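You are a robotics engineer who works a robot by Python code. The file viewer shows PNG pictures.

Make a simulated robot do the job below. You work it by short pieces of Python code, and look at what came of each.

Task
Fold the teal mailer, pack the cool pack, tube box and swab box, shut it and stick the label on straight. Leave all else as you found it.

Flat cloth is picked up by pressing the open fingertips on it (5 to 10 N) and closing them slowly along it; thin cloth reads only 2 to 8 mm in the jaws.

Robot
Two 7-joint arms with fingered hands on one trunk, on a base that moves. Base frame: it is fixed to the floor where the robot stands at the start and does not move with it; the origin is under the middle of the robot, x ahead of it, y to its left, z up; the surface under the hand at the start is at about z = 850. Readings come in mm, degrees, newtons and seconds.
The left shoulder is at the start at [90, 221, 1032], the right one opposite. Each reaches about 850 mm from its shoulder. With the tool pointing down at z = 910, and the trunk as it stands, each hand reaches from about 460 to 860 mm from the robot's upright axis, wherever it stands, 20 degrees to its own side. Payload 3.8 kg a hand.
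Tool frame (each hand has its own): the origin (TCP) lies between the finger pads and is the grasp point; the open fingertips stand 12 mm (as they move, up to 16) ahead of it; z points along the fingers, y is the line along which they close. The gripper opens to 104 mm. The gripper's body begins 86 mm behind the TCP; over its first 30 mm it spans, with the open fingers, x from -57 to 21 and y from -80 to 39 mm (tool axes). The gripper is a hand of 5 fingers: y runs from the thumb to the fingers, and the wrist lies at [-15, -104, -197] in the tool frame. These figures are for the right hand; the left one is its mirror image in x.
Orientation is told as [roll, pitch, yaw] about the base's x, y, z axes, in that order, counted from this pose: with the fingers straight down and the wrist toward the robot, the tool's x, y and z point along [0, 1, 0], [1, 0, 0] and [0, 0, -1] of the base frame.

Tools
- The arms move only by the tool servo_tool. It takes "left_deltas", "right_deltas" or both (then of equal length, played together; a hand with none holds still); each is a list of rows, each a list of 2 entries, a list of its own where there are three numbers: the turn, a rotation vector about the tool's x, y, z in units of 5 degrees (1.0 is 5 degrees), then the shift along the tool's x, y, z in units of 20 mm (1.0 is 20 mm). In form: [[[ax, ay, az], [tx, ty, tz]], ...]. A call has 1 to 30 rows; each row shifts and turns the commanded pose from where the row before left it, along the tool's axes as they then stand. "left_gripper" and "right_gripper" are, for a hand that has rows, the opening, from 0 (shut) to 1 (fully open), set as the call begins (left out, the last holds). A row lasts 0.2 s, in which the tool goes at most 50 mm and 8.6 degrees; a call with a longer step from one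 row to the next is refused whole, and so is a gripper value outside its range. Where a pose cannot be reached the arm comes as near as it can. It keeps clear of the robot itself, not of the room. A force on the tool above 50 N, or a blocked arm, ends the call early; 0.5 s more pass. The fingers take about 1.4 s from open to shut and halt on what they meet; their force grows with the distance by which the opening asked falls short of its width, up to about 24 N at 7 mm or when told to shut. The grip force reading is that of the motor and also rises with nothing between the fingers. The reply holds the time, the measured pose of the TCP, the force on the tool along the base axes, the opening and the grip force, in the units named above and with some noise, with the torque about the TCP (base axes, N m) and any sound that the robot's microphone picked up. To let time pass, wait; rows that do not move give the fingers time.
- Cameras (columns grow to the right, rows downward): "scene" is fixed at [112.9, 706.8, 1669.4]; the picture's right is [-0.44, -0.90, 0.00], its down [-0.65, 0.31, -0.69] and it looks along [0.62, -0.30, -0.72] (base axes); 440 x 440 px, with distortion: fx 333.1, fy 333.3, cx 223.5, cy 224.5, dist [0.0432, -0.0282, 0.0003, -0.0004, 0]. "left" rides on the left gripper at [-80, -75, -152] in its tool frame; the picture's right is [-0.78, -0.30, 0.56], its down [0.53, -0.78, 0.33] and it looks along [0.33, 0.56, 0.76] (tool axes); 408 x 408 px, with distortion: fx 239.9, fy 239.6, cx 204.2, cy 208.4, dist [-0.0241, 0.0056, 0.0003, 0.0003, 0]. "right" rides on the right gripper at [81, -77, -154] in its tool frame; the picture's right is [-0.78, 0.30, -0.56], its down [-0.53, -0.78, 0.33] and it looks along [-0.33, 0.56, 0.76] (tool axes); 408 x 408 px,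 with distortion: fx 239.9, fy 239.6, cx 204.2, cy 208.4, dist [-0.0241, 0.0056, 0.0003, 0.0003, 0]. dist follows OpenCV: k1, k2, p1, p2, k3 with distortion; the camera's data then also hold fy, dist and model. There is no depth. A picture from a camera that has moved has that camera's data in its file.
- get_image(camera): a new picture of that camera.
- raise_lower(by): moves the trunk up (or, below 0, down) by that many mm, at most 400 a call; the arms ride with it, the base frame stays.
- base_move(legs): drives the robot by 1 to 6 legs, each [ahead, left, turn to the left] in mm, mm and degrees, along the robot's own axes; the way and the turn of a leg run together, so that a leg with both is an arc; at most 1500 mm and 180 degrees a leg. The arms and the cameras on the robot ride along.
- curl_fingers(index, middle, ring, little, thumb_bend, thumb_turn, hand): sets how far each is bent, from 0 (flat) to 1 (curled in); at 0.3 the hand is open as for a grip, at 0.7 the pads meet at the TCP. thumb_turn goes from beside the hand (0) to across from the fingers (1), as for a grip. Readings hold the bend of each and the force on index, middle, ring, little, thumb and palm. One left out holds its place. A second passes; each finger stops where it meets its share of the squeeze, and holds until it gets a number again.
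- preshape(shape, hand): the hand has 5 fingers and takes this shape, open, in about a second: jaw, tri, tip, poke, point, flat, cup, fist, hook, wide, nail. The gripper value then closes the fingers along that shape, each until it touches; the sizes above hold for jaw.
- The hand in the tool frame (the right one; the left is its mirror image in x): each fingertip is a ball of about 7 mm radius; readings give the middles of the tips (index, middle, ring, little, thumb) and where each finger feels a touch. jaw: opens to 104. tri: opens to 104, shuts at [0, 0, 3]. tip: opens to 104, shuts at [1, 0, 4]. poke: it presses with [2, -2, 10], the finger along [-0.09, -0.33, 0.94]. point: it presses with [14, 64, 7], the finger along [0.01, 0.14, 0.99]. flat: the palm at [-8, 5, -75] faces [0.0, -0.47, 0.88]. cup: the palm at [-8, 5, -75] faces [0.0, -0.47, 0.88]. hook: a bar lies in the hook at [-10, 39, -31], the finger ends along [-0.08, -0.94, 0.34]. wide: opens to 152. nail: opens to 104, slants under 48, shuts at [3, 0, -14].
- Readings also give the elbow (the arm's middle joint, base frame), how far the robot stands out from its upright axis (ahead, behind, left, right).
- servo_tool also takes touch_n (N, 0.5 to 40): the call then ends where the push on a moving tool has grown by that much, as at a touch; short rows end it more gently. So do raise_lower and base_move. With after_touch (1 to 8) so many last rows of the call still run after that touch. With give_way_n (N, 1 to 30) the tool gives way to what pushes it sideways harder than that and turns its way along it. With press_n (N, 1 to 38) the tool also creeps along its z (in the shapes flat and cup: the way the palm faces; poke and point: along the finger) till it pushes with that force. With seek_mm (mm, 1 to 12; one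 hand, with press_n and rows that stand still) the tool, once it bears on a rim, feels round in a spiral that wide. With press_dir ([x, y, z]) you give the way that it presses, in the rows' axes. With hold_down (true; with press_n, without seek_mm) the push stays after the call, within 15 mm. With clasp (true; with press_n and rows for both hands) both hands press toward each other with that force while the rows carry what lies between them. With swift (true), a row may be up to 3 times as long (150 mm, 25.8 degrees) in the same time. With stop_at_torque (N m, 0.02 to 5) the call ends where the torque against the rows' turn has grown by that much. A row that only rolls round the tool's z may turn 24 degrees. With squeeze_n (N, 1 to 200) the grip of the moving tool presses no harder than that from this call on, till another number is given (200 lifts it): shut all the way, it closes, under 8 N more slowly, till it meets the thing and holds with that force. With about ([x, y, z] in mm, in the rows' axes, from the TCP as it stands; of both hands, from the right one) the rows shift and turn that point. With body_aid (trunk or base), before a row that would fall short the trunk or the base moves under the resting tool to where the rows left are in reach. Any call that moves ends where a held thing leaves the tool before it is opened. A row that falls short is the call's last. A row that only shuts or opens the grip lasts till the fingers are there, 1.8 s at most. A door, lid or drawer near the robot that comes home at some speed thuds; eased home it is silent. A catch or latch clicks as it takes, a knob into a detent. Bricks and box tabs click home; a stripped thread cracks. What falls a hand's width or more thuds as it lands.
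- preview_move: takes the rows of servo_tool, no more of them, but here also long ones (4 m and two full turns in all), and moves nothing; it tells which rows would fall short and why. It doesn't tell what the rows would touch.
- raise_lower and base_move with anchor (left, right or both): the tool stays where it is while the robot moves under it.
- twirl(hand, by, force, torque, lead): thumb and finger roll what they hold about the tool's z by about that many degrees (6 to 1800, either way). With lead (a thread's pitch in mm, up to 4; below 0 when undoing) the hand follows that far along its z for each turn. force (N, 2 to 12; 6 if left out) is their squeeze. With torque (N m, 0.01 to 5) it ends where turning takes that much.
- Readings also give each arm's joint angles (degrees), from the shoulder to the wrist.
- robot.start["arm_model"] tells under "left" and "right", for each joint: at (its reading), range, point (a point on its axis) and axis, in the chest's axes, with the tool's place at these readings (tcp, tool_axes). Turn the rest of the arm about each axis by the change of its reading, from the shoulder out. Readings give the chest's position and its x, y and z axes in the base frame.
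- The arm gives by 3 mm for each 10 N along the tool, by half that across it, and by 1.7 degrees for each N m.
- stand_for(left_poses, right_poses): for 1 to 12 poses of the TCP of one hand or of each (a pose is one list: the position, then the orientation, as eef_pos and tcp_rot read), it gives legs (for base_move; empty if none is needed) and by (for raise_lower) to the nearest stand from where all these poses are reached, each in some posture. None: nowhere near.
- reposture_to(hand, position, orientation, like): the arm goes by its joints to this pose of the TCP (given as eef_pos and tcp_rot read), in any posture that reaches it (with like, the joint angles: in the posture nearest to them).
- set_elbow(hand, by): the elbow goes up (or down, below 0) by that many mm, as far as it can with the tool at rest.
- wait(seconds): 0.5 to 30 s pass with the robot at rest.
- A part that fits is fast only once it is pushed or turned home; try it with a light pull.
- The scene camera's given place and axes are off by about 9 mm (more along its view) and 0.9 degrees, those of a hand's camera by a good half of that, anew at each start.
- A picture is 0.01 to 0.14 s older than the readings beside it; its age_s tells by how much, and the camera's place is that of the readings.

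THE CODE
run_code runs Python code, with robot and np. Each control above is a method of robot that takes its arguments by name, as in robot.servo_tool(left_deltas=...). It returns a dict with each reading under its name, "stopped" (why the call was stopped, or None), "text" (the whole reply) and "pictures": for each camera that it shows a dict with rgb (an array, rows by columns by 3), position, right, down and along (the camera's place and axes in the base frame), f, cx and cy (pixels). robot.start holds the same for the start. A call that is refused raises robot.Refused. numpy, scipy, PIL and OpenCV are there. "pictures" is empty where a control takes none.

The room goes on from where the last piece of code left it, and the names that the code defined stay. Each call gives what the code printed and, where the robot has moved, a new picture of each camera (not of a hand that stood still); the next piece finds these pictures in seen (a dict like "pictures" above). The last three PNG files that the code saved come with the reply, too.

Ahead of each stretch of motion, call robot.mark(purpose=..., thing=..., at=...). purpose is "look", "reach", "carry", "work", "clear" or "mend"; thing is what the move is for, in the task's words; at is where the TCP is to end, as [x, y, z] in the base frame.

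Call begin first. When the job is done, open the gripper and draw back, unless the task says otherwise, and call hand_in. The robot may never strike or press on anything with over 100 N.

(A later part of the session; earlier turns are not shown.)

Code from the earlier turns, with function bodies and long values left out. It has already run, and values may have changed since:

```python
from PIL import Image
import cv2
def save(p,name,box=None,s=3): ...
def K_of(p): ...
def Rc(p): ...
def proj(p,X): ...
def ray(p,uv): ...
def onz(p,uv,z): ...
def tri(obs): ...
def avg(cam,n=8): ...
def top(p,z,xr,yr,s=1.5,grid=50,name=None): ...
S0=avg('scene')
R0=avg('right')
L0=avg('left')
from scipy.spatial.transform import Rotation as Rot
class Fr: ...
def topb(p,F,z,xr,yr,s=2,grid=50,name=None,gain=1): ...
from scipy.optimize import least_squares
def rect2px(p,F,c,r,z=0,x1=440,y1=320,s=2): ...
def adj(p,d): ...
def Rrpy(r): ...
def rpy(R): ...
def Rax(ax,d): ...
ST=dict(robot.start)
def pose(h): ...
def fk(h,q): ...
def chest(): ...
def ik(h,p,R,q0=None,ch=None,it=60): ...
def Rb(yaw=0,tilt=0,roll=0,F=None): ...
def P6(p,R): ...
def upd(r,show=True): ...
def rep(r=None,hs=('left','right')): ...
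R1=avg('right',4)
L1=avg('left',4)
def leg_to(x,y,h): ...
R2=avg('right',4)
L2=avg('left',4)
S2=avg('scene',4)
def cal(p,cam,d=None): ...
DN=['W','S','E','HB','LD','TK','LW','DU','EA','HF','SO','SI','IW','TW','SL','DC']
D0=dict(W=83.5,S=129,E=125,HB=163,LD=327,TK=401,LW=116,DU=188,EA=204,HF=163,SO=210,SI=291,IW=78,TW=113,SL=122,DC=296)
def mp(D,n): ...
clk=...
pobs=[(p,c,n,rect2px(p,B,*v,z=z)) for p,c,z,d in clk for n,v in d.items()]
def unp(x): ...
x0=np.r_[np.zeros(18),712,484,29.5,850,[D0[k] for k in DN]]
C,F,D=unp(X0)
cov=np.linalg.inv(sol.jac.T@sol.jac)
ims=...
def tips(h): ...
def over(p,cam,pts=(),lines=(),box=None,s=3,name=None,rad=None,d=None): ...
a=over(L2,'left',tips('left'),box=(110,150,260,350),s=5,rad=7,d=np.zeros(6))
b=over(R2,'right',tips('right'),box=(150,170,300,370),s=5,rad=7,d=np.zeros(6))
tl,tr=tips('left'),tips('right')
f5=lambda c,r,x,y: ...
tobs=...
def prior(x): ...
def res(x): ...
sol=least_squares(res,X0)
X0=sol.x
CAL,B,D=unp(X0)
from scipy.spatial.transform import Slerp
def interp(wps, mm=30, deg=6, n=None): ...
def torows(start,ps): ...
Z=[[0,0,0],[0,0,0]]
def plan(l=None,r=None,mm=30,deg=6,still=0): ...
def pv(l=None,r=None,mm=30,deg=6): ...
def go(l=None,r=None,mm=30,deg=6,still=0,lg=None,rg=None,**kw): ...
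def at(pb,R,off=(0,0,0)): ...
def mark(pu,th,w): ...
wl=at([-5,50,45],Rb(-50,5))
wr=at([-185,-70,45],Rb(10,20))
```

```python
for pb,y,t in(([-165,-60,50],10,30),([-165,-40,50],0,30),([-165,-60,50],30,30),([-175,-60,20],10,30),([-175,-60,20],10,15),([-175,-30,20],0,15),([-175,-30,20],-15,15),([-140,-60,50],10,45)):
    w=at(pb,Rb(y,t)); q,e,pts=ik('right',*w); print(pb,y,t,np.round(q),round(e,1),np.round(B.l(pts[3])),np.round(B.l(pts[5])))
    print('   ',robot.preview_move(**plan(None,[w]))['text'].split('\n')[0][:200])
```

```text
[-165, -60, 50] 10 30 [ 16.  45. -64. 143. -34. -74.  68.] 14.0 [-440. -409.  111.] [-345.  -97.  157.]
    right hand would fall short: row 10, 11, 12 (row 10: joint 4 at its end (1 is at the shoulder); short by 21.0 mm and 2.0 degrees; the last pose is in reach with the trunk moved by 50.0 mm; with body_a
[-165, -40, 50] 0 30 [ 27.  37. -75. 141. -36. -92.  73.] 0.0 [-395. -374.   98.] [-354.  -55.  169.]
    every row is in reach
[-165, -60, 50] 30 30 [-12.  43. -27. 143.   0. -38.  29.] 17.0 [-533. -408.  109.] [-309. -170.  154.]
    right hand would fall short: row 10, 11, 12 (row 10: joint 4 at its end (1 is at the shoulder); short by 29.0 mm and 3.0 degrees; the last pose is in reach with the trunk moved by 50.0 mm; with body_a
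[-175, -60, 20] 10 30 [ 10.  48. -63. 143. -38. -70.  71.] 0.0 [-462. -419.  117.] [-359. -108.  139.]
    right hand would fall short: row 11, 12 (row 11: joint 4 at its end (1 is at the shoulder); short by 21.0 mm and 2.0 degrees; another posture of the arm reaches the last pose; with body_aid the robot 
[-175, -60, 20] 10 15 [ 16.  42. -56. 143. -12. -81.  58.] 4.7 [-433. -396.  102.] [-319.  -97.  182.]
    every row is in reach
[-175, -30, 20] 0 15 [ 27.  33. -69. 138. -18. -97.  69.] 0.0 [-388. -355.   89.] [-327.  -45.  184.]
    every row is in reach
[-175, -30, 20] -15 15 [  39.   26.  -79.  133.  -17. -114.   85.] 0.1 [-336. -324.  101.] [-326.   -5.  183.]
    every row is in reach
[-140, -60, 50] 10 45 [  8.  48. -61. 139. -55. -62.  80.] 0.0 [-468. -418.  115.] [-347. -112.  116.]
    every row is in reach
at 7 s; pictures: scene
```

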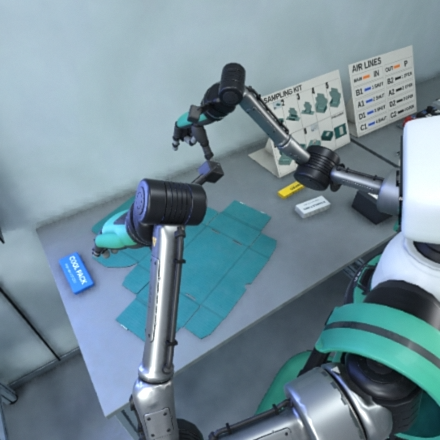

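```python
wl=at([-10,65,30],Rb(-75,5)); wr=at([-150,-55,45],Rb(0,15))
pv([wl],[wr])
mark('reach','teal mailer',wl)
r=go([wl],[wr],lg=0.0,rg=0.25,still=2)
print(ST['right_fingertips'],ST['right_bend'],ST['left_fingertips'],ST['left_joint angles'],ST['right_joint angles'])
R3=avg('right',8); L3=avg('left',4); S3=avg('scene',4)
over(R3,'right',tips('right'),box=(140,180,320,360),s=6,rad=7,name='a.png');
```

```text
every row is in reach
left fingertips at the last pose, as now bent (base frame): [[702.0, 481.0, 883.0], [715.0, 492.0, 882.0], [727.0, 503.0, 886.0], [735.0, 517.0, 904.0], [624.0, 568.0, 873.0]]
right fingertips at the last pose, as now bent (base frame): [[652.0, 382.0, 907.0], [596.0, 337.0, 935.0], [598.0, 320.0, 941.0], [602.0, 309.0, 946.0], [554.0, 324.0, 877.0]]
  | left_mean force: [-0.16, 0.26, -0.04]
  | right_mean force: [-0.09, -0.08, -0.14]
  | left joints allow a turn about the tool's z of: [140.0, -120.0]
  | right joints allow a turn about the tool's z of: [60.0, -280.0]
l t10.2 B [-9.3 63.  30.1] rpy [ -0.1  -4.9 -74.9] F [-0.2 -0.6  0.2] w 0.0 ff [0.0, 0.0, 0.1, 0.0, 0.0, 0.1] elb z 1019.3
r t10.2 B [-151.1  -51.9   45.2] rpy [  0.  -14.8  -0.1] F [ 0.3  0.2 -0.2] w 25.7 ff [0.0, 0.0, 0.0, 0.0, 0.0, 0.0] elb z 964.9
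  err left [ 0.7 -2.   0.1] 0.2
  err right [-1.1  3.1  0.2] 0.2
[[2.0, 19.5, -13.8], [-9.1, -4.5, -46.9], [-24.7, -7.6, -55.0], [-37.7, -8.1, -61.4], [2.8, -21.2, -15.1]] [0.71, 0.93, 0.95, 0.96, 0.5, 1.0] [[-6.1, 4.3, 5.0], [11.2, 4.1, 4.5], [27.4, 4.9, 0.8], [44.1, 10.3, -11.9], [0.0, -10.5, 3.6]] [51.8, 36.4, -48.4, 92.8, 80.0, -66.6, -37.0] [33.9, 37.9, -66.1, 140.6, -8.3, -96.9, 69.8]
at 10 s; pictures: scene, right, left, a.png
```

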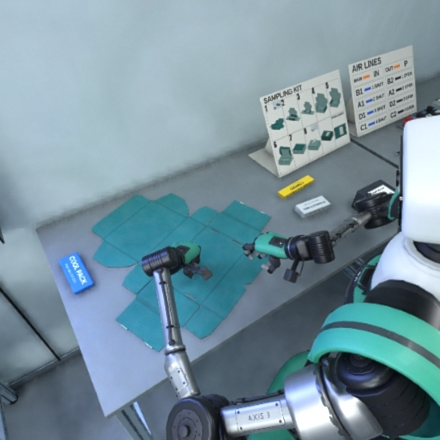

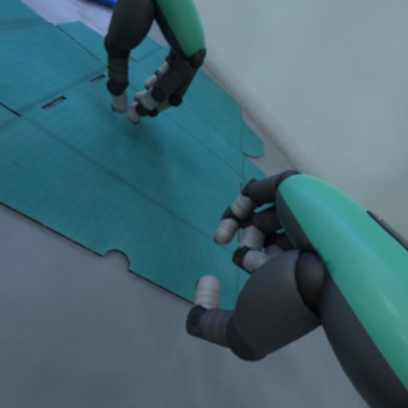

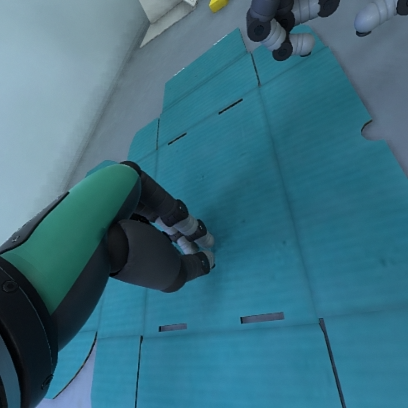

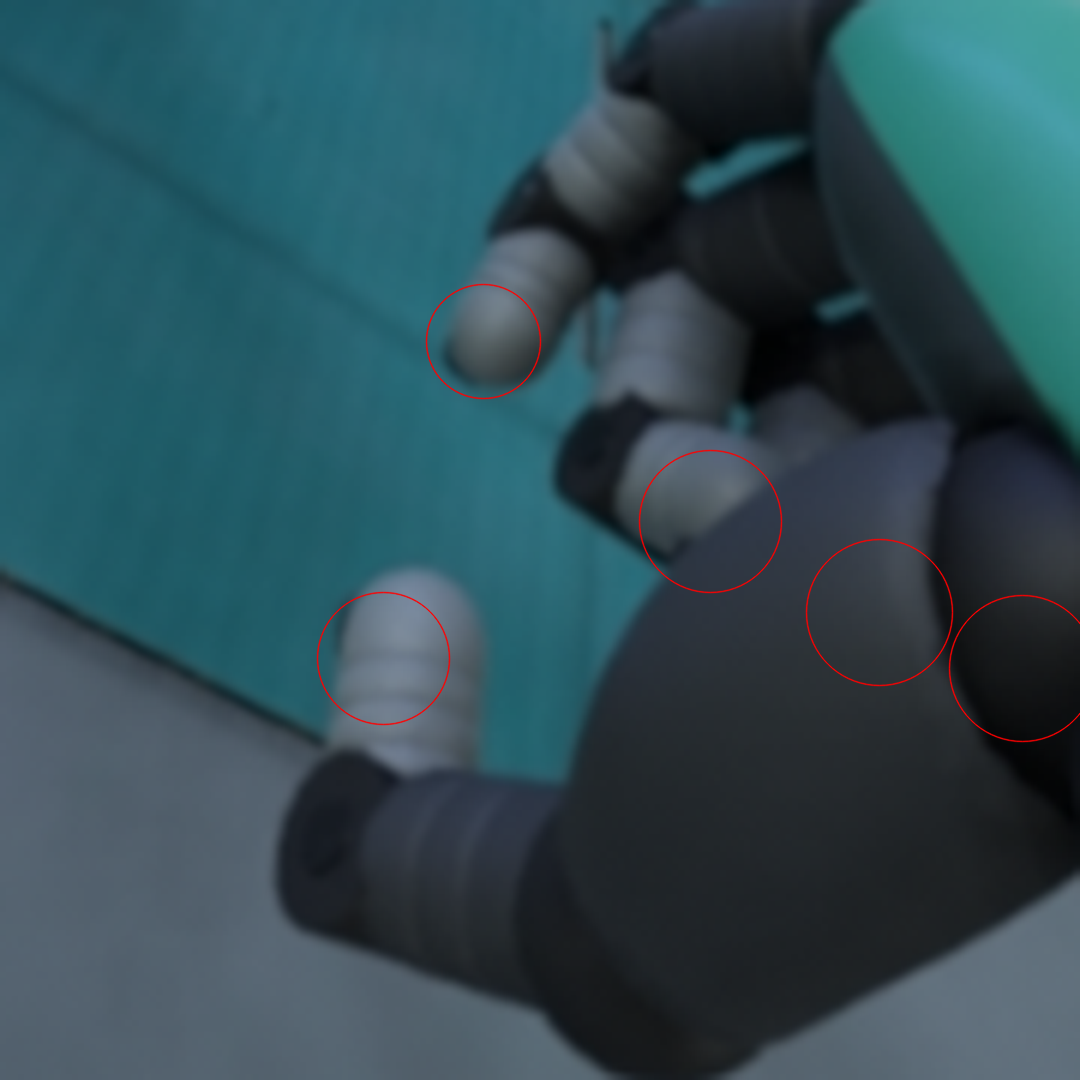

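```python
L3=avg('left',12)
over(L3,'left',tips('right'),box=(238,0,408,90),s=9,rad=7,name='a.png');
def outline(F=None):
    W,S,E,HB,LD,TK,LW,DU,EA,HF,SO,SI,IW=82.3,126.5,123,160,320,391,114,183.5,200,159.3,206,285.2,76.5
    Ls=[[(-W,-E),(-W,E)],[(W,-E),(W,E)],[(HB,-E),(HB,E)],[(LD,-LW),(LD,LW)],[(-HF,-E),(-HF,E)]]
    for s in(1,-1): Ls+=[[(-W,s*S),(W,s*S)],[(W,s*E),(HB,s*E)],[(-W,s*E),(-HF,s*E)],[(HB,s*LW),(LD,s*LW)],[(-IW,s*SI),(IW,s*SI)],[(-IW,s*SO),(IW,s*SO)],[(W+2,s*EA),(140,s*EA)],[(-W-2,s*EA),(-140,s*EA)],[(225,s*DU),(289,s*DU)]]
    return [(F or B).w([(a,b,0) for a,b in L]) for L in Ls]
a=over(L3,'left',tips('left'),outline(),s=2.4,rad=7); b=over(R3,'right',tips('left'),outline(),s=2.4,rad=7)
Image.fromarray(np.hstack([a,b])).save('b.png')
over(R3,'right',tips('left'),box=(90,30,220,140),s=9,rad=7,name='c.png');
```

```text
at 10 s; pictures: a.png, b.png, c.png
```

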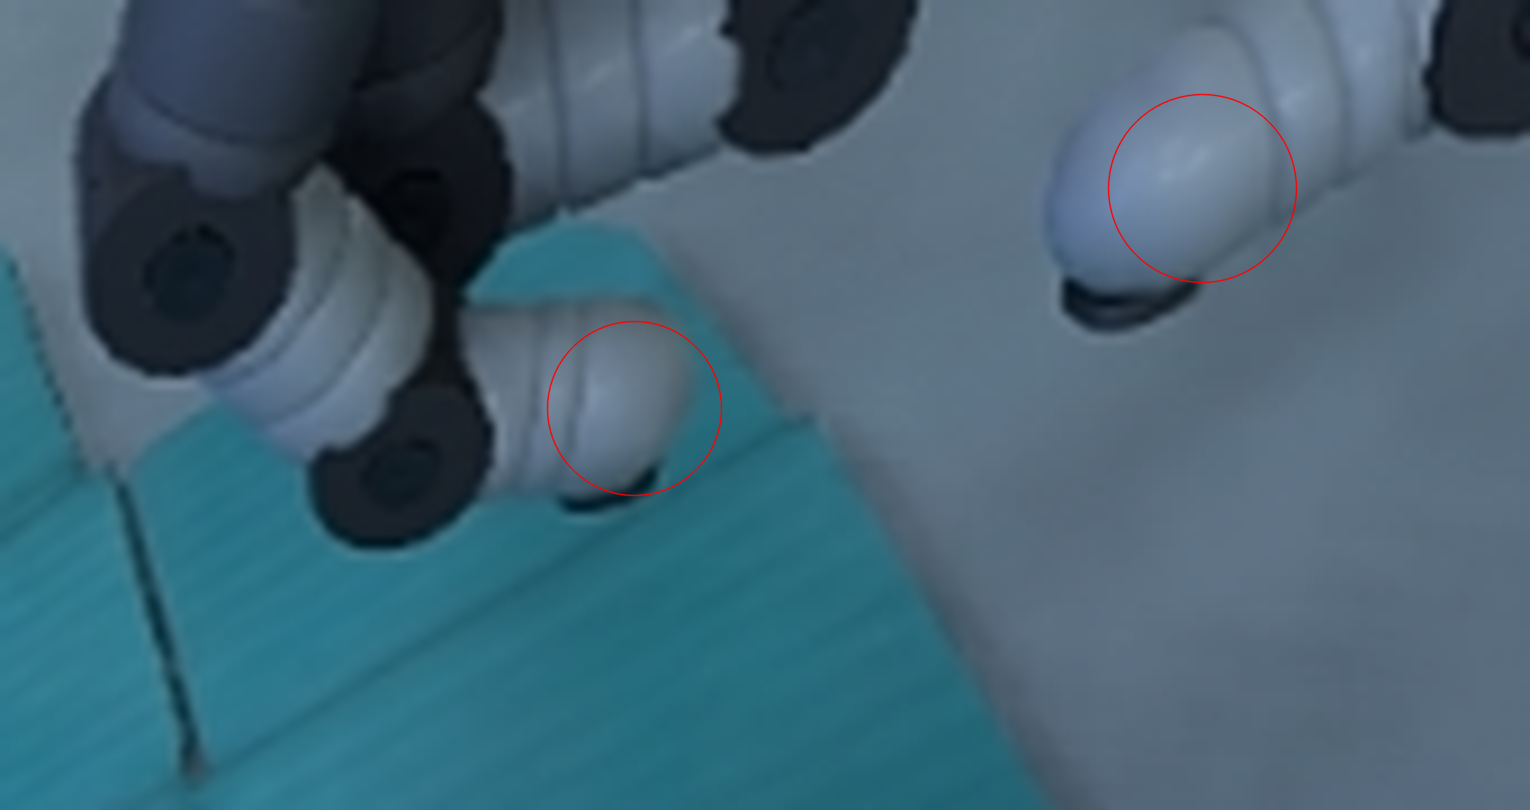

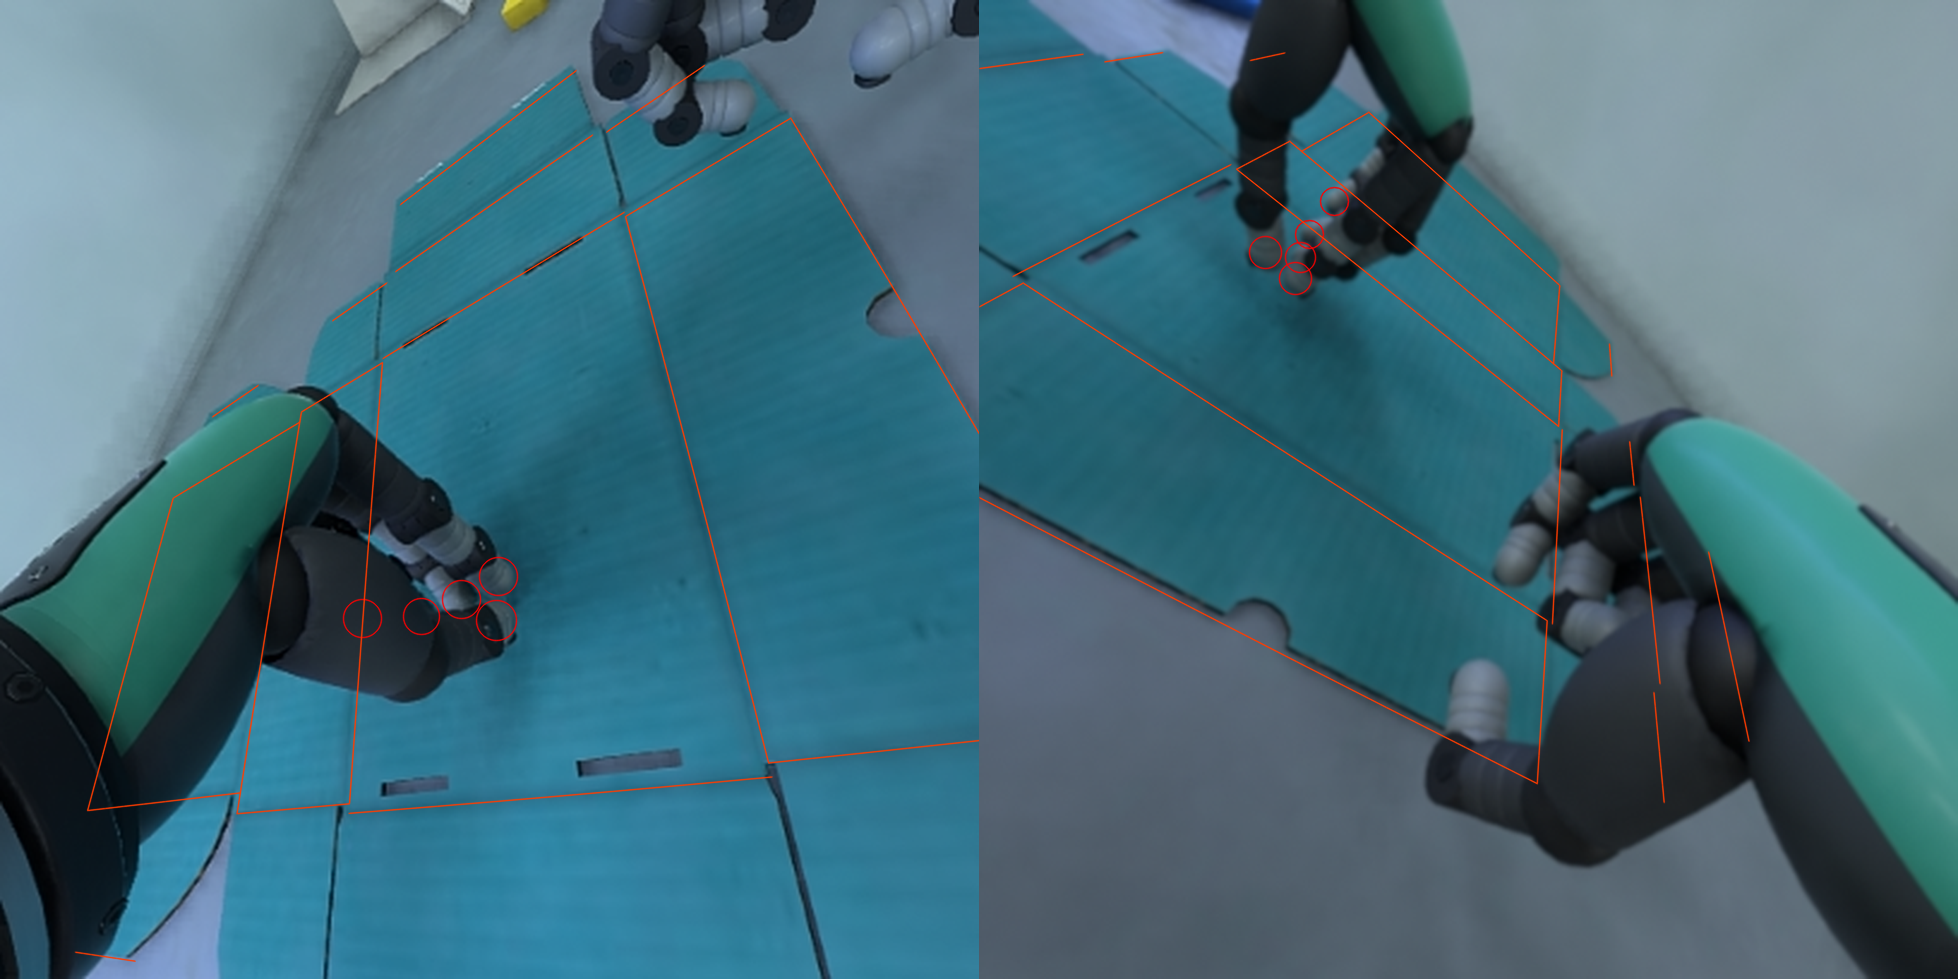

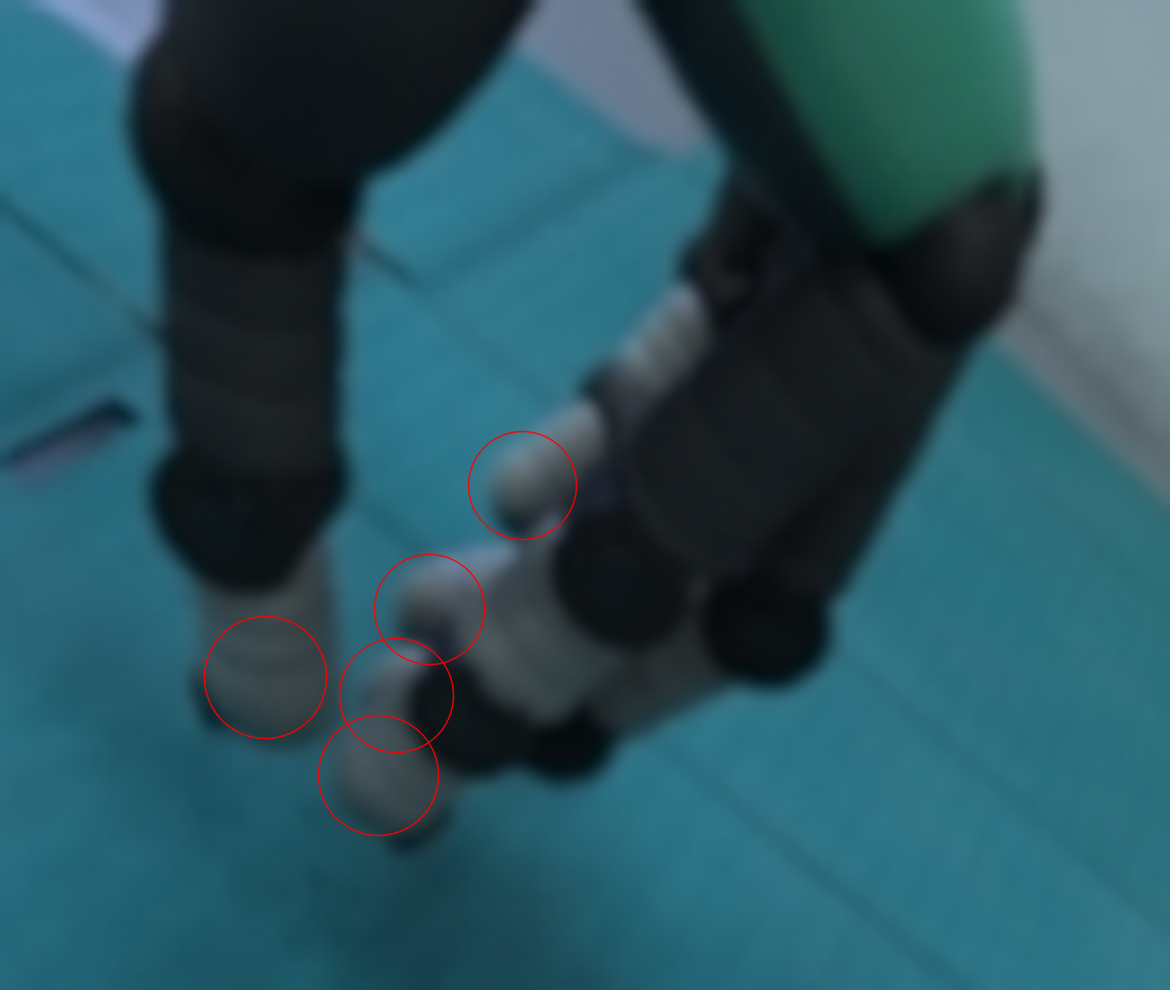

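```python
p,R=pose('left'); wl=(p+[0,0,-28],R)
mark('work','teal mailer',wl)
r=go([wl],None,mm=4,touch_n=2.5)
print(np.round(B.l(tips('left')),1))
print(r['text'])
```

```text
STOPPED: stopped in row 6 (left hand): the force on the tool changed by as much as was asked; the commanded pose now lies on the row's line, as far along as the tool got
  | left joints allow a turn about the tool's z of: [140.0, -130.0]
  | stopped in row 6 (left hand): the force on the tool changed by as much as was asked; the commanded pose now lies on the row's line, as far along as the tool got
l t11.9 B [-8.6 64.5 14.3] rpy [ -0.2  -4.9 -74.9] F [1.5 0.4 1.1] w 0.0 ff [0.1, 0.0, 0.1, 0.1, 0.0, 0.0] elb z 1014.4
r t11.9 B [-151.1  -51.7   45.3] rpy [  0.  -14.8  -0.1] F [-1.   0.5  0.2] w 25.7 ff [0.0, 0.0, 0.0, 0.0, 0.0, 0.0] elb z 964.9
  err left [ 0.8  1.5 12.2] 0.1
[[-14.   59.7  10.1]
 [  2.5  64.6  10.8]
 [ 18.6  67.4  14.8]
 [ 33.2  70.2  26.3]
 [ -8.   65.2  12.7]]
time: 11.9
left_eef_pos: [666.6, 526.0, 863.8]
left_tcp_rot: [-0.2, -4.9, -45.0]
left_ft_force: [1.1, 1.1, 1.1]
left_moment: [-0.02, -0.01, -0.02]
left_grip_width: 0.0
left_gripper_force: 24.0
left_shape: jaw
left_bend: [0.7, 0.71, 0.71, 0.71, 0.74, 1.0]
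left_finger forces: [0.1, 0.0, 0.1, 0.1, 0.0, 0.0]
left_fingertips: [[-6.5, 2.9, 4.4], [10.7, 2.5, 3.6], [27.0, 4.3, -0.3], [41.7, 6.4, -11.7], [0.7, -0.6, 1.5]]
left_joint angles: [50.6, 36.1, -48.6, 91.6, 79.7, -65.4, -38.6]
left_elbow: [262.4, 656.1, 1014.4]
right_eef_pos: [601.1, 354.1, 894.8]
right_tcp_rot: [0.0, -14.8, 29.8]
right_ft_force: [-1.1, -0.1, 0.2]
right_moment: [-0.02, -0.02, 0.03]
right_grip_width: 25.7
right_gripper_force: 0.1
right_shape: nail
right_bend: [0.71, 0.93, 0.95, 0.96, 0.5, 1.0]
right_finger forces: [0.0, 0.0, 0.0, 0.0, 0.0, 0.0]
right_fingertips: [[2.0, 19.5, -13.8], [-9.1, -4.5, -46.9], [-24.7, -7.6, -55.0], [-37.7, -8.1, -61.4], [2.8, -21.2, -15.1]]
right_joint angles: [33.9, 37.9, -66.1, 140.6, -8.3, -96.9, 69.8]
right_elbow: [581.3, -35.8, 964.9]
left joints allow a turn about the tool's z of: [140.0, -130.0]
trunk travel left (down, up): [-256.0, 201.0]
robot x, y, heading: [251.1, 215.0, 29.4]
stands out: [580.0, 360.0, 455.0, 445.0]
chest position: [249.8, 215.1, 1182.9]
chest axes: [[0.8673, 0.4862, -0.1071], [-0.489, 0.8723, 0.0], [0.0934, 0.0524, 0.9942]]
stopped in row 6 (left hand): the force on the tool changed by as much as was asked; the commanded pose now lies on the row's line, as far along as the tool got
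at 12 s; pictures: scene, left
```

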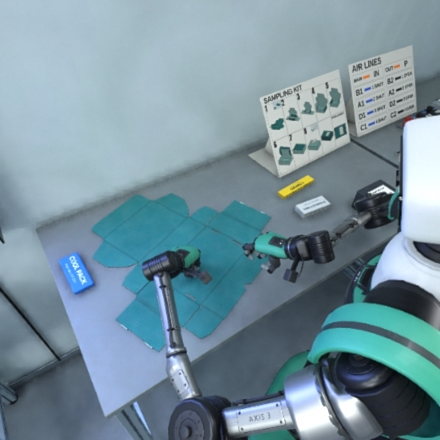

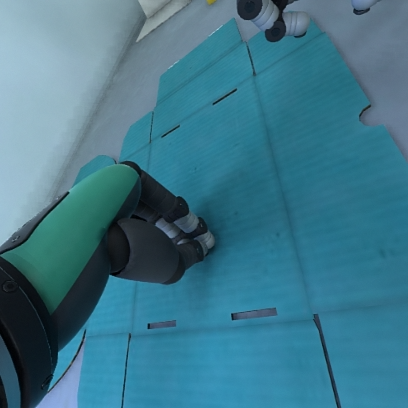

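```python
r=upd(robot.servo_tool(left_deltas=[Z]*6,press_n=10,hold_down=True)); print(np.round(B.l(tips('left')),1))
L4=avg('left',4)
from scipy.ndimage import map_coordinates, gaussian_filter
DN2=['W','S','E','HB','LD','TK','LW','DU','EA','HF','SI']
D2=dict(W=82.3,S=126.5,E=123,HB=160,LD=320,TK=391,LW=114,DU=183.5,EA=200,HF=159.3,SI=285.2)
def segs(D):
    g=[('c',(-D['W'],-115),(-D['W'],115),(1,0)),('c',(D['W'],-115),(D['W'],115),(1,0)),('c',(D['HB'],-105),(D['HB'],105),(1,0)),('c',(D['LD'],-105),(D['LD'],105),(1,0)),
       ('e',(-D['HF'],-115),(-D['HF'],-20),(-1,0)),('e',(-D['HF'],20),(-D['HF'],115),(-1,0)),('e',(D['TK'],-90),(D['TK'],90),(1,0))]
    for s in(1,-1):
        g+=[('c',(-18,s*D['S']),(18,s*D['S']),(0,1)),('c',(92,s*D['E']),(150,s*D['E']),(0,1)),('c',(-92,s*D['E']),(-150,s*D['E']),(0,1)),('c',(175,s*D['LW']),(305,s*D['LW']),(0,1)),
            ('e',(-20,s*D['SI']),(20,s*D['SI']),(0,s)),('e',(92,s*D['EA']),(135,s*D['EA']),(0,s)),('e',(-92,s*D['EA']),(-135,s*D['EA']),(0,s)),('e',(235,s*D['DU']),(282,s*D['DU']),(0,s))]
    return g
def teal(rgb):
    r,g,b=[rgb[...,i].astype(float) for i in range(3)]; return (g-r)/(g+r+10)
def find(p,c,C,F,D,w=7):
    q=cal(p,c,C[c]); T=teal(p['rgb']); G=p['rgb'][...,1].astype(float); Bl=p['rgb'][...,2].astype(float); out=[]
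    for i,(k,a,b,n) in enumerate(segs(D)):
        a,b,n=np.array(a,float),np.array(b,float),np.array(n,float); m=max(1,int(np.linalg.norm(b-a)/35))
        for t in (np.arange(m)+.5)/m:
            ts=t+np.linspace(-.5,.5,15)/m; ds=np.arange(-w-5,w+5.01,.25)
            P2=a+(b-a)*ts[:,None,None]+n*ds[None,:,None]; X=F.w(np.concatenate([P2,np.zeros(P2.shape[:2]+(1,))],-1))
            if ((X-q['position'])@q['along']).min()<30: continue
            uv=proj(q,X)
            if uv.min()<2 or uv.max()>T.shape[0]-3: continue
            sm=lambda I:map_coordinates(I,[uv[...,1],uv[...,0]],order=1)
            t_=sm(T); g_=sm(G); b_=sm(Bl); ins=t_[:,:12]
            if ins.min()<0.2 or (b_[:,:12]/g_[:,:12]).min()<0.97: continue
            if k=='c':
                if t_.min()<0.2 or (b_/g_).min()<0.97: continue
                pr=g_.mean(0); sc=gaussian_filter(pr,16)-gaussian_filter(pr,3); j=20+np.argmax(sc[20:-20])
                if sc[j]<0.8: continue
            else:
                if t_[:,-8:].max()>0.17 or g_[:,-8:].min()<70: continue
                pr=(g_-sm(p['rgb'][...,0].astype(float))).mean(0); sc=-np.gradient(gaussian_filter(pr,3)); j=20+np.argmax(sc[20:-20])
            out.append((i,t,uv[7,j]))
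    return out
views=[(S0,'scene'),(L0,'left'),(L1,'left'),(L2,'left'),(L3,'left'),(L4,'left'),(R0,'right'),(R1,'right'),(R2,'right'),(R3,'right')]
def unp2(x): return {'scene':x[:6],'left':x[6:12],'right':x[12:18]},Fr(x[18],x[19],x[20],x[21]),dict(zip(DN2,x[22:]))
x=np.r_[X0[:22],[D2[k] for k in DN2]]
for it in range(2):
    C,F,Dd=unp2(x); eo=[find(p,c,C,F,Dd,7 if it==0 else 4) for p,c in views]
    def res2(x):
        C,F,Dd=unp2(x); sg=segs(Dd); r=[]
        for (p,c),o in zip(views,eo):
            if not o: continue
            q=cal(p,c,C[c]); A=np.array([np.array(sg[i][1])*(1-t)+np.array(sg[i][2])*t for i,t,_ in o]); Dn=np.array([np.array(sg[i][2])-np.array(sg[i][1]) for i,t,_ in o],float); Dn/=np.linalg.norm(Dn,axis=1)[:,None]
            u0=proj(q,F.w(np.c_[A,np.zeros(len(A))])); u1=proj(q,F.w(np.c_[A+Dn,np.zeros(len(A))])); d=u1-u0; d/=np.linalg.norm(d,axis=1)[:,None]
            e=np.array([u for _,_,u in o])-u0; r+=list((e[:,0]*d[:,1]-e[:,1]*d[:,0])/0.6)
        for p,c,X,uv in tobs: r+=list((proj(cal(p,c,C[c]),X)-uv)/3)
        return r+list(x[:3]/[6,6,15])+list(x[3:6]/0.6)+list(x[6:9]/[4,4,12])+list(x[9:12]/0.5)+list(x[12:15]/[4,4,12])+list(x[15:18]/0.5)+[(x[21]-852.5)/0.7]
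    sol=least_squares(res2,x,loss='soft_l1'); x=sol.x
    C,F,Dd=unp2(x); print([len(o) for o in eo],sol.cost,{k:np.round(v,2) for k,v in C.items()},F.o,F.th,{k:round(float(v),1) for k,v in Dd.items()})
X2=x
```

```text
| left_mean force: [-1.11, 0.65, 8.25]
  | left_still pressing with: 10
  | right_mean force: [0.05, -0.05, 0.05]
  | left joints allow a turn about the tool's z of: [130.0, -130.0]
l t13.4 B [-8.4 63.9 14. ] rpy [ -0.1  -5.1 -74.9] F [ 0.2  1.7 11.4] w 0.0 ff [0.1, 0.0, 0.0, 0.1, 0.0, 0.0] elb z 1014.7
r t13.4 B [-152.7  -53.    47.3] rpy [ -0.  -14.9  -0.1] F [1.  0.3 0.4] w 25.7 ff [0.0, 0.0, 0.1, 0.0, 0.0, 0.0] elb z 964.9
[[-13.8  59.    9.8]
 [  2.9  65.4  11.3]
 [ 18.8  66.8  14.6]
 [ 33.3  69.5  26.1]
 [ -7.3  65.3  13.1]]
[53, 20, 21, 31, 16, 15, 1, 1, 34, 24] 36.50308842136839 {'scene': array([ 9.120e+00, -2.800e+00,  1.655e+01,  1.900e-01,  1.000e-02,
        6.400e-01]), 'left': array([ 5.930e+00,  3.290e+00, -1.617e+01,  3.200e-01,  2.200e-01,
       -1.000e-02]), 'right': array([-2.73, -7.21,  8.48, -0.39, -0.05,  0.64])} [704.79113751 475.09741234 853.47432068] 30.055718672946973 {'W': 81.6, 'S': 125.8, 'E': 123.1, 'HB': 158.5, 'LD': 318.1, 'TK': 388.9, 'LW': 113.9, 'DU': 182.5, 'EA': 199.2, 'HF': 158.4, 'SI': 283.6}
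[53, 20, 21, 32, 16, 18, 1, 1, 34, 27] 39.218196813759455 {'scene': array([ 8.39, -2.86, 16.51,  0.2 , -0.04,  0.64]), 'left': array([  5.91,   3.09, -15.97,   0.34,   0.2 ,  -0.02]), 'right': array([-2.74, -7.21,  8.5 , -0.37, -0.06,  0.63])} [704.74534786 474.9640838  853.50952928] 30.03331175575038 {'W': 81.6, 'S': 125.7, 'E': 123.0, 'HB': 158.5, 'LD': 317.9, 'TK': 388.7, 'LW': 113.9, 'DU': 182.3, 'EA': 199.4, 'HF': 158.4, 'SI': 283.7}
at 13 s; pictures: scene
```

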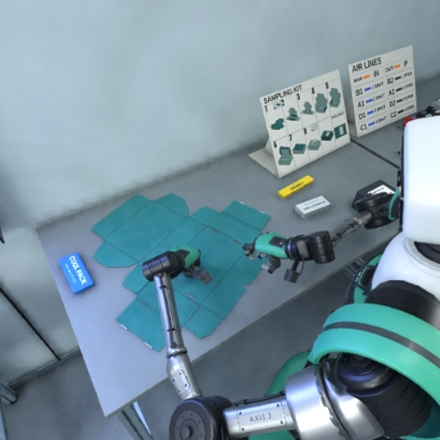

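```python
CAL=C; B=Fr(F.o[0],F.o[1],F.th,850); DD=Dd
fz=lambda c,r,x,y,s:np.array([(c+.5)/s-.5+x,(r+.5)/s-.5+y])
l3,r3=cal(L3,'left'),cal(R3,'right')
pT,RT=np.array([601.1,354.1,894.8]),Rrpy([0,-14.8,29.8])
for n,a,b in(('thumb IP disc',(1528,35),(325,842)),('thumb ball',(1135,200),(412,632)),('idx DIP disc',(410,472),(535,195)),('idx ball',(615,400),(492,335))):
    X,e=tri([(l3,fz(*a,238,0,9)),(r3,fz(*b,140,180,6))]); print(n,np.round(RT.T@(X-pT),1),e)
# side view of the pinch plane
def plane_view(q,o,ex,ey,w,h,s):
    U,V=np.meshgrid(np.arange(w[0],w[1],1/s),np.arange(h[0],h[1],1/s))
    uv=proj(q,o+U[...,None]*ex+V[...,None]*ey).astype(np.float32); im=cv2.remap(q['rgb'],uv[...,0],uv[...,1],cv2.INTER_CUBIC)
    for u in range(int(w[0]),int(w[1]),5):
        cv2.putText(im,str(u),(int((u-w[0])*s),10),0,.35,(255,255,0),1)
        for v in range(int(h[0]),int(h[1]),5): cv2.drawMarker(im,(int((u-w[0])*s),int((v-h[0])*s)),(255,255,0),0,4,1); cv2.putText(im,str(v),(0,int((v-h[0])*s)),0,.35,(255,255,0),1)
    return im
a=plane_view(l3,pT+2*RT[:,0],RT[:,1],RT[:,2],(-50,55),(-50,10),10); b=plane_view(r3,pT+2*RT[:,0],RT[:,1],RT[:,2],(-50,55),(-50,10),10)
Image.fromarray(np.vstack([a,b])).save('a.png')
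print(RT.T@(l3['position']-pT),RT.T@(r3['position']-pT))
```

```text
thumb IP disc [  5.1 -41.9 -18.1] [array([0.2, 0.1]), array([ 0.2, -0.1])]
thumb ball [  1.2 -18.4 -15. ] [array([-0.3, -0.3]), array([-0.4,  0.1])]
idx DIP disc [  6.3  36.9 -18.9] [array([-1.3, -1.5]), array([-1.7,  0.7])]
idx ball [  2.7  19.5 -15.1] [array([-0.1, -0.1]), array([-0.1,  0. ])]
[ 189.7792826    63.31548353 -124.96569757] [  82.02662753  -68.0740895  -148.65197843]
at 13 s; pictures: a.png
```

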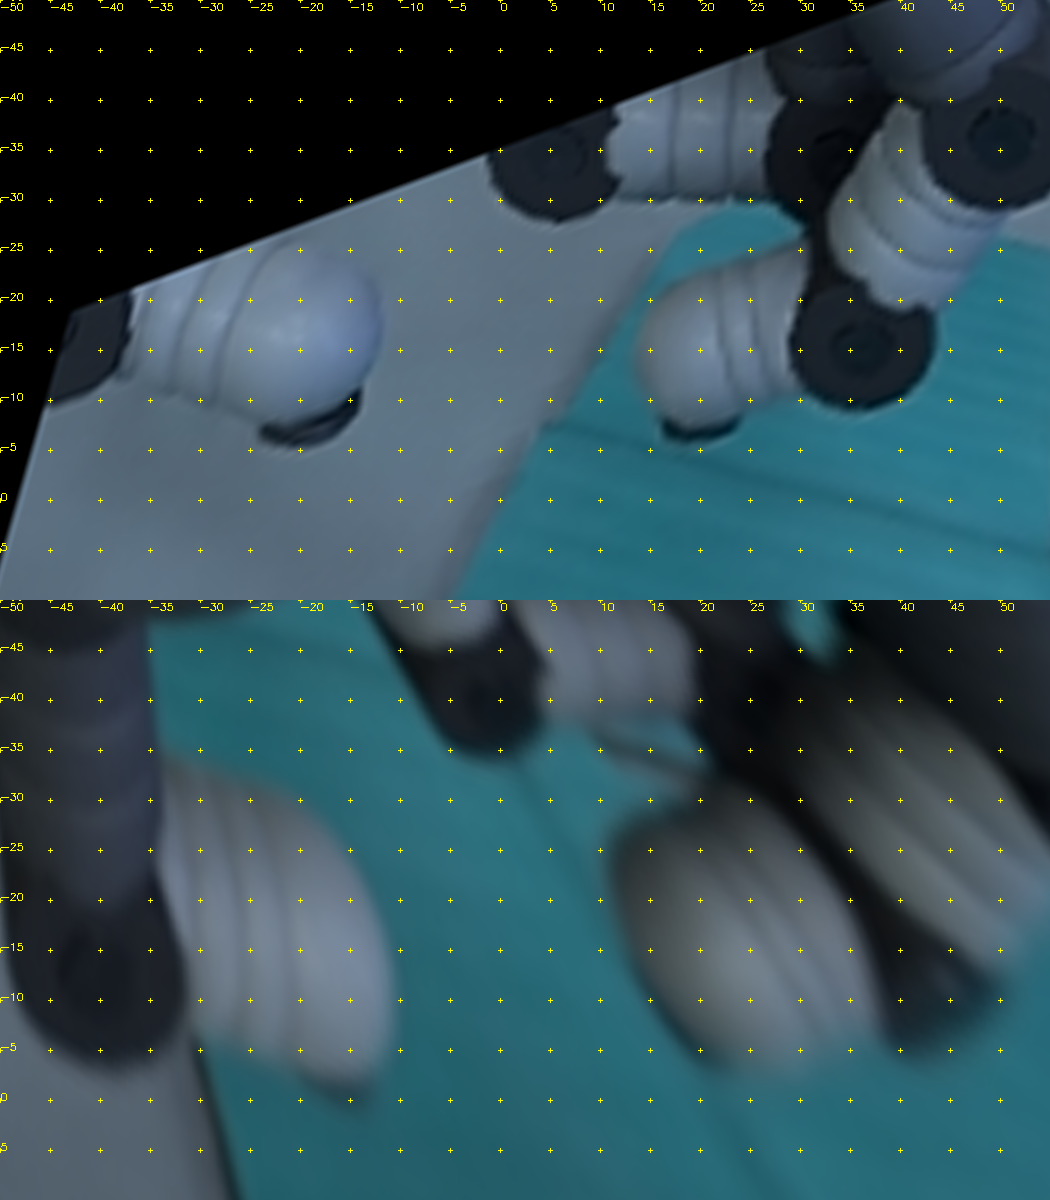

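```python
TH=np.array([1.5,-18.5,-15.0])
def tp(h,off): p,R=pose(h); return B.l(p+R@np.asarray(off,float))
w1=at([-173,-50,12],Rb(0,0),TH)
mark('reach','teal mailer',w1)
r=upd(robot.curl_fingers(index=0.95,hand='right'),False); print(ST['right_fingertips'],ST['right_bend'])
pv(None,[w1])
r=go(None,[w1],mm=15); print(tp('right',TH))
w2=at([-173,-50,3],Rb(0,0),TH)
r=go(None,[w2],mm=1.5,touch_n=2); print(tp('right',TH),ST['right_fingertips'][4])
```

```text
[[4.9, -12.3, -49.1], [-9.1, -4.5, -46.9], [-24.7, -7.6, -55.0], [-37.7, -8.1, -61.4], [2.8, -21.2, -15.1]] [0.95, 0.93, 0.95, 0.96, 0.5, 1.0]
every row is in reach
right fingertips at the last pose, as now bent (base frame): [[585.0, 353.0, 894.0], [598.0, 344.0, 892.0], [604.0, 329.0, 900.0], [609.0, 318.0, 907.0], [578.0, 346.0, 860.0]]
  | left_still pressing with: 10
  | right joints allow a turn about the tool's z of: [50.0, -250.0]
l t16.6 B [-8.3 63.1 13.7] rpy [ -0.2  -5.1 -75. ] F [-2.5  1.5  8.8] w 0.0 ff [0.0, 0.1, 0.0, 0.0, 0.0, 0.1] elb z 1014.7
r t16.6 B [-152.6  -50.    -4.9] rpy [-0.  -0.2  0.2] F [ 0.1 -0.5 -0.1] w 20.2 ff [0.1, 0.1, 0.0, 0.0, 0.0, 0.1] elb z 958.1
  err right [ 1.9  1.5 -1.9] 0.3
[-171.12167279  -48.57474923   10.03533156]
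STOPPED: stopped in row 5 (right hand): the force on the tool changed by as much as was asked; the commanded pose now lies on the row's line, as far along as the tool got
  | left_still pressing with: 10
  | right joints allow a turn about the tool's z of: [30.0, -250.0]
  | stopped in row 5 (right hand): the force on the tool changed by as much as was asked; the commanded pose now lies on the row's line, as far along as the tool got
l t18.1 B [-8.2 63.  13.7] rpy [ -0.2  -5.1 -75. ] F [-2.3 -0.2  9.6] w 0.0 ff [0.1, 0.0, 0.0, 0.0, 0.1, 0.0] elb z 1014.7
r t18.1 B [-153.2  -50.8   -6.8] rpy [-0.1  0.  -0.2] F [1.2 0.  1.9] w 20.1 ff [0.1, 0.0, 0.1, 0.0, 1.1, 0.0] elb z 959.8
  err right [1.3 0.7 5.2] 0.3
[-171.64584918  -49.23495603    8.19735916] [1.6, -20.6, -15.2]
at 18 s; pictures: scene, right
```

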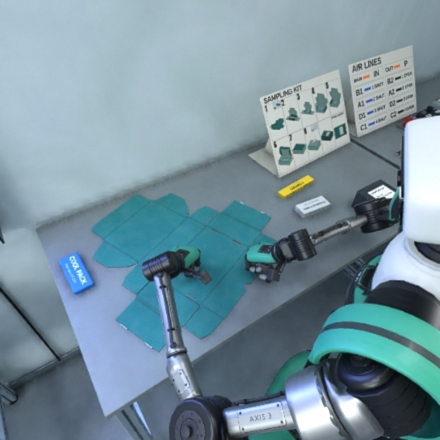

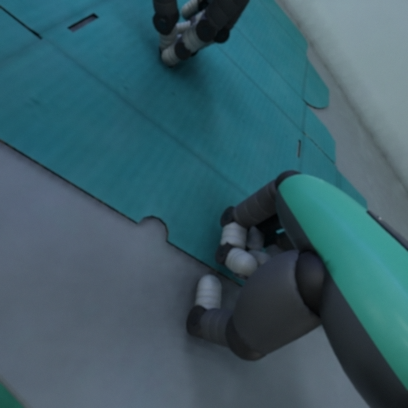

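```python
def rel(h,d,rot=None,off=(0,0,0)):
    p,R=pose(h); c=p+R@np.asarray(off,float)+B.R@np.asarray(d,float)
    R1_=R if rot is None else B.R@rot@B.R.T@R
    return (c-R1_@np.asarray(off,float),R1_)
w=rel('right',[13,0,0.2]); mark('work','teal mailer',w)
r=go(None,[w],mm=1.3,touch_n=4.5); print(tp('right',TH),ST['right_fingertips'][4],[l for l in r['text'].split('\n') if 'touch' in l])
L5=avg('left',6); R5=avg('right',4)
def duo(l,r,c,hw=45,s=9,name='a.png',pts=(),lines=(),rad=None):
    ims=[]
    for p,cam in((l,'left'),(r,'right')):
        u=proj(cal(p,cam),c); x,y=[int(np.clip(v-hw,0,408-2*hw)) for v in u]
        ims.append(over(p,cam,pts,lines,box=(x,y,x+2*hw,y+2*hw),s=s,rad=rad))
    Image.fromarray(np.hstack(ims)).save(name)
duo(L5,R5,B.w(tp('right',TH)))
```

```text
STOPPED: stopped in row 11 (right hand): the force on the tool changed by as much as was asked; the commanded pose now lies on the row's line, as far along as the tool got
  | left_still pressing with: 10
  | right joints allow a turn about the tool's z of: [30.0, -250.0]
  | stopped in row 11 (right hand): the force on the tool changed by as much as was asked; the commanded pose now lies on the row's line, as far along as the tool got
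l t20.8 B [-7.9 63.1 13.8] rpy [ -0.1  -5.1 -75. ] F [-0.2  0.5  9.8] w 0.0 ff [0.0, 0.0, 0.1, 0.0, 0.1, 0.0] elb z 1014.7
r t20.8 B [-143.7  -51.8   -7.1] rpy [-0.1  0.  -0.2] F [-0.7 -1.3  1.4] w 20.4 ff [0.1, 0.1, 0.1, 0.1, 2.6, 0.0] elb z 959.0
  err right [-3.5 -1.  -0.5] 0.0
[-162.16199519  -50.21297103    7.89735916] [1.6, -20.6, -15.2] ['right_touch: [-, -, -, -, [2.3, -19.5, -8.0]]']
at 21 s; pictures: scene, right, a.png
```

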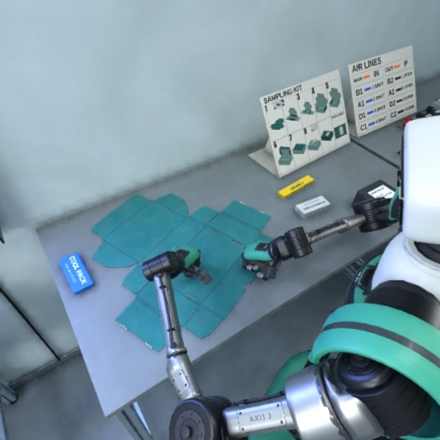

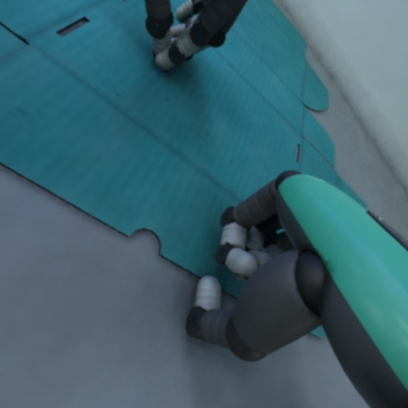

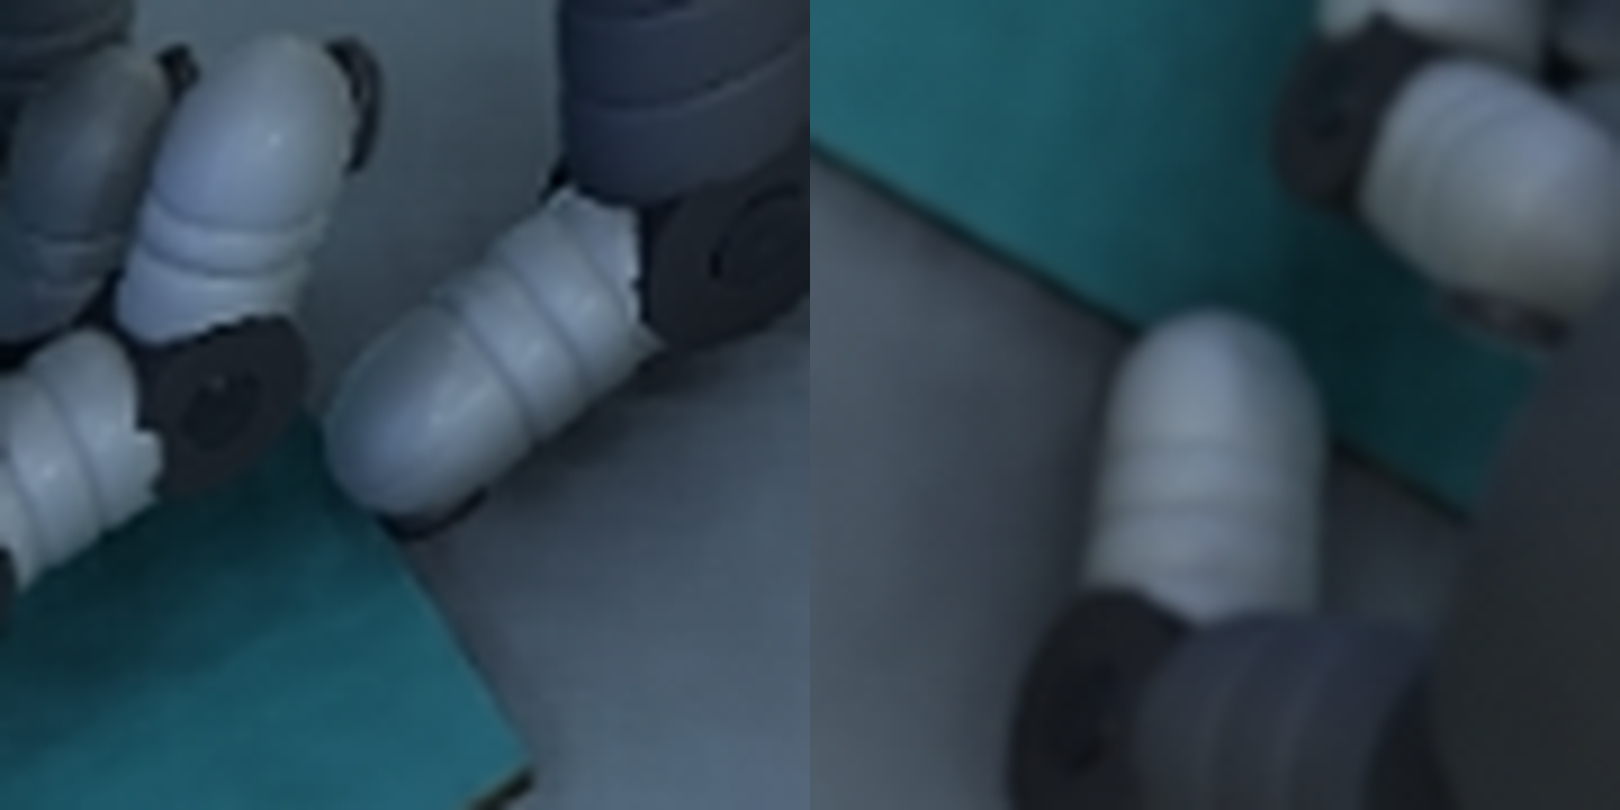

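```python
def hinge_arc(h,off,ho,ax,dth,n,dr=0,rot_ax=None,drot=0):
    # move point off (tool frame) about hinge (ho,ax in box frame) by dth; radius changes by dr; tool turns drot about rot_ax
    p,R=pose(h); c=B.l(p+R@np.asarray(off,float)); ax=np.asarray(ax,float); ho=np.asarray(ho,float)
    v=c-ho; va=ax*(v@ax); vr=v-va; r0=np.linalg.norm(vr); out=[]
    for k in range(1,n+1):
        f=k/n; c1=ho+va+Rax(ax,dth*f)@vr*(r0+dr*f)/r0
        R1_=B.R@Rax(rot_ax if rot_ax is not None else ax,drot*f)@B.R.T@R
        out.append(at(c1,R1_,off))
    return out
def run(h,ps,pre=0,post=0,**kw):
    r=upd(robot.servo_tool(**{h+'_deltas':[Z]*pre+torows(pose(h),ps)+[Z]*post},**kw))
    print([l for l in r['text'].split('\n') if '_touch' in l]); return r
ps=hinge_arc('right',TH,[-81.6,0,2],[0,1,0],16,8,dr=0.5,drot=-14)
mark('work','teal mailer',ps[-1])
r=run('right',ps,pre=3,post=2,press_n=5,press_dir=[0,0.985,0.17]); print(tp('right',TH),ST['right_fingertips'][4])
L5=avg('left',4); R5=avg('right',4); duo(L5,R5,B.w(tp('right',TH)),hw=80,s=5)
```

```text
| left_mean force: [1.12, 0.65, 10.63]
  | left_still pressing with: 10
  | right_mean force: [0.24, 0.14, 0.06]
  | right joints allow a turn about the tool's z of: [60.0, -270.0]
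l t23.7 B [-7.1 63.1 15.2] rpy [ -0.1  -5.4 -74.9] F [ 1.6  0.4 10.1] w 0.0 ff [0.0, 0.0, 0.1, 0.1, 0.0, 0.1] elb z 1014.7
r t23.7 B [-126.4  -53.    18.3] rpy [ -0.  -13.6  -0.1] F [-0.3 -0.1  0.2] w 20.7 ff [0.0, 0.0, 0.0, 0.0, 0.0, 0.0] elb z 959.8
[]
[-147.86394002  -51.4926995    28.52928592] [1.6, -20.6, -15.2]
at 24 s; pictures: scene, right, a.png
```

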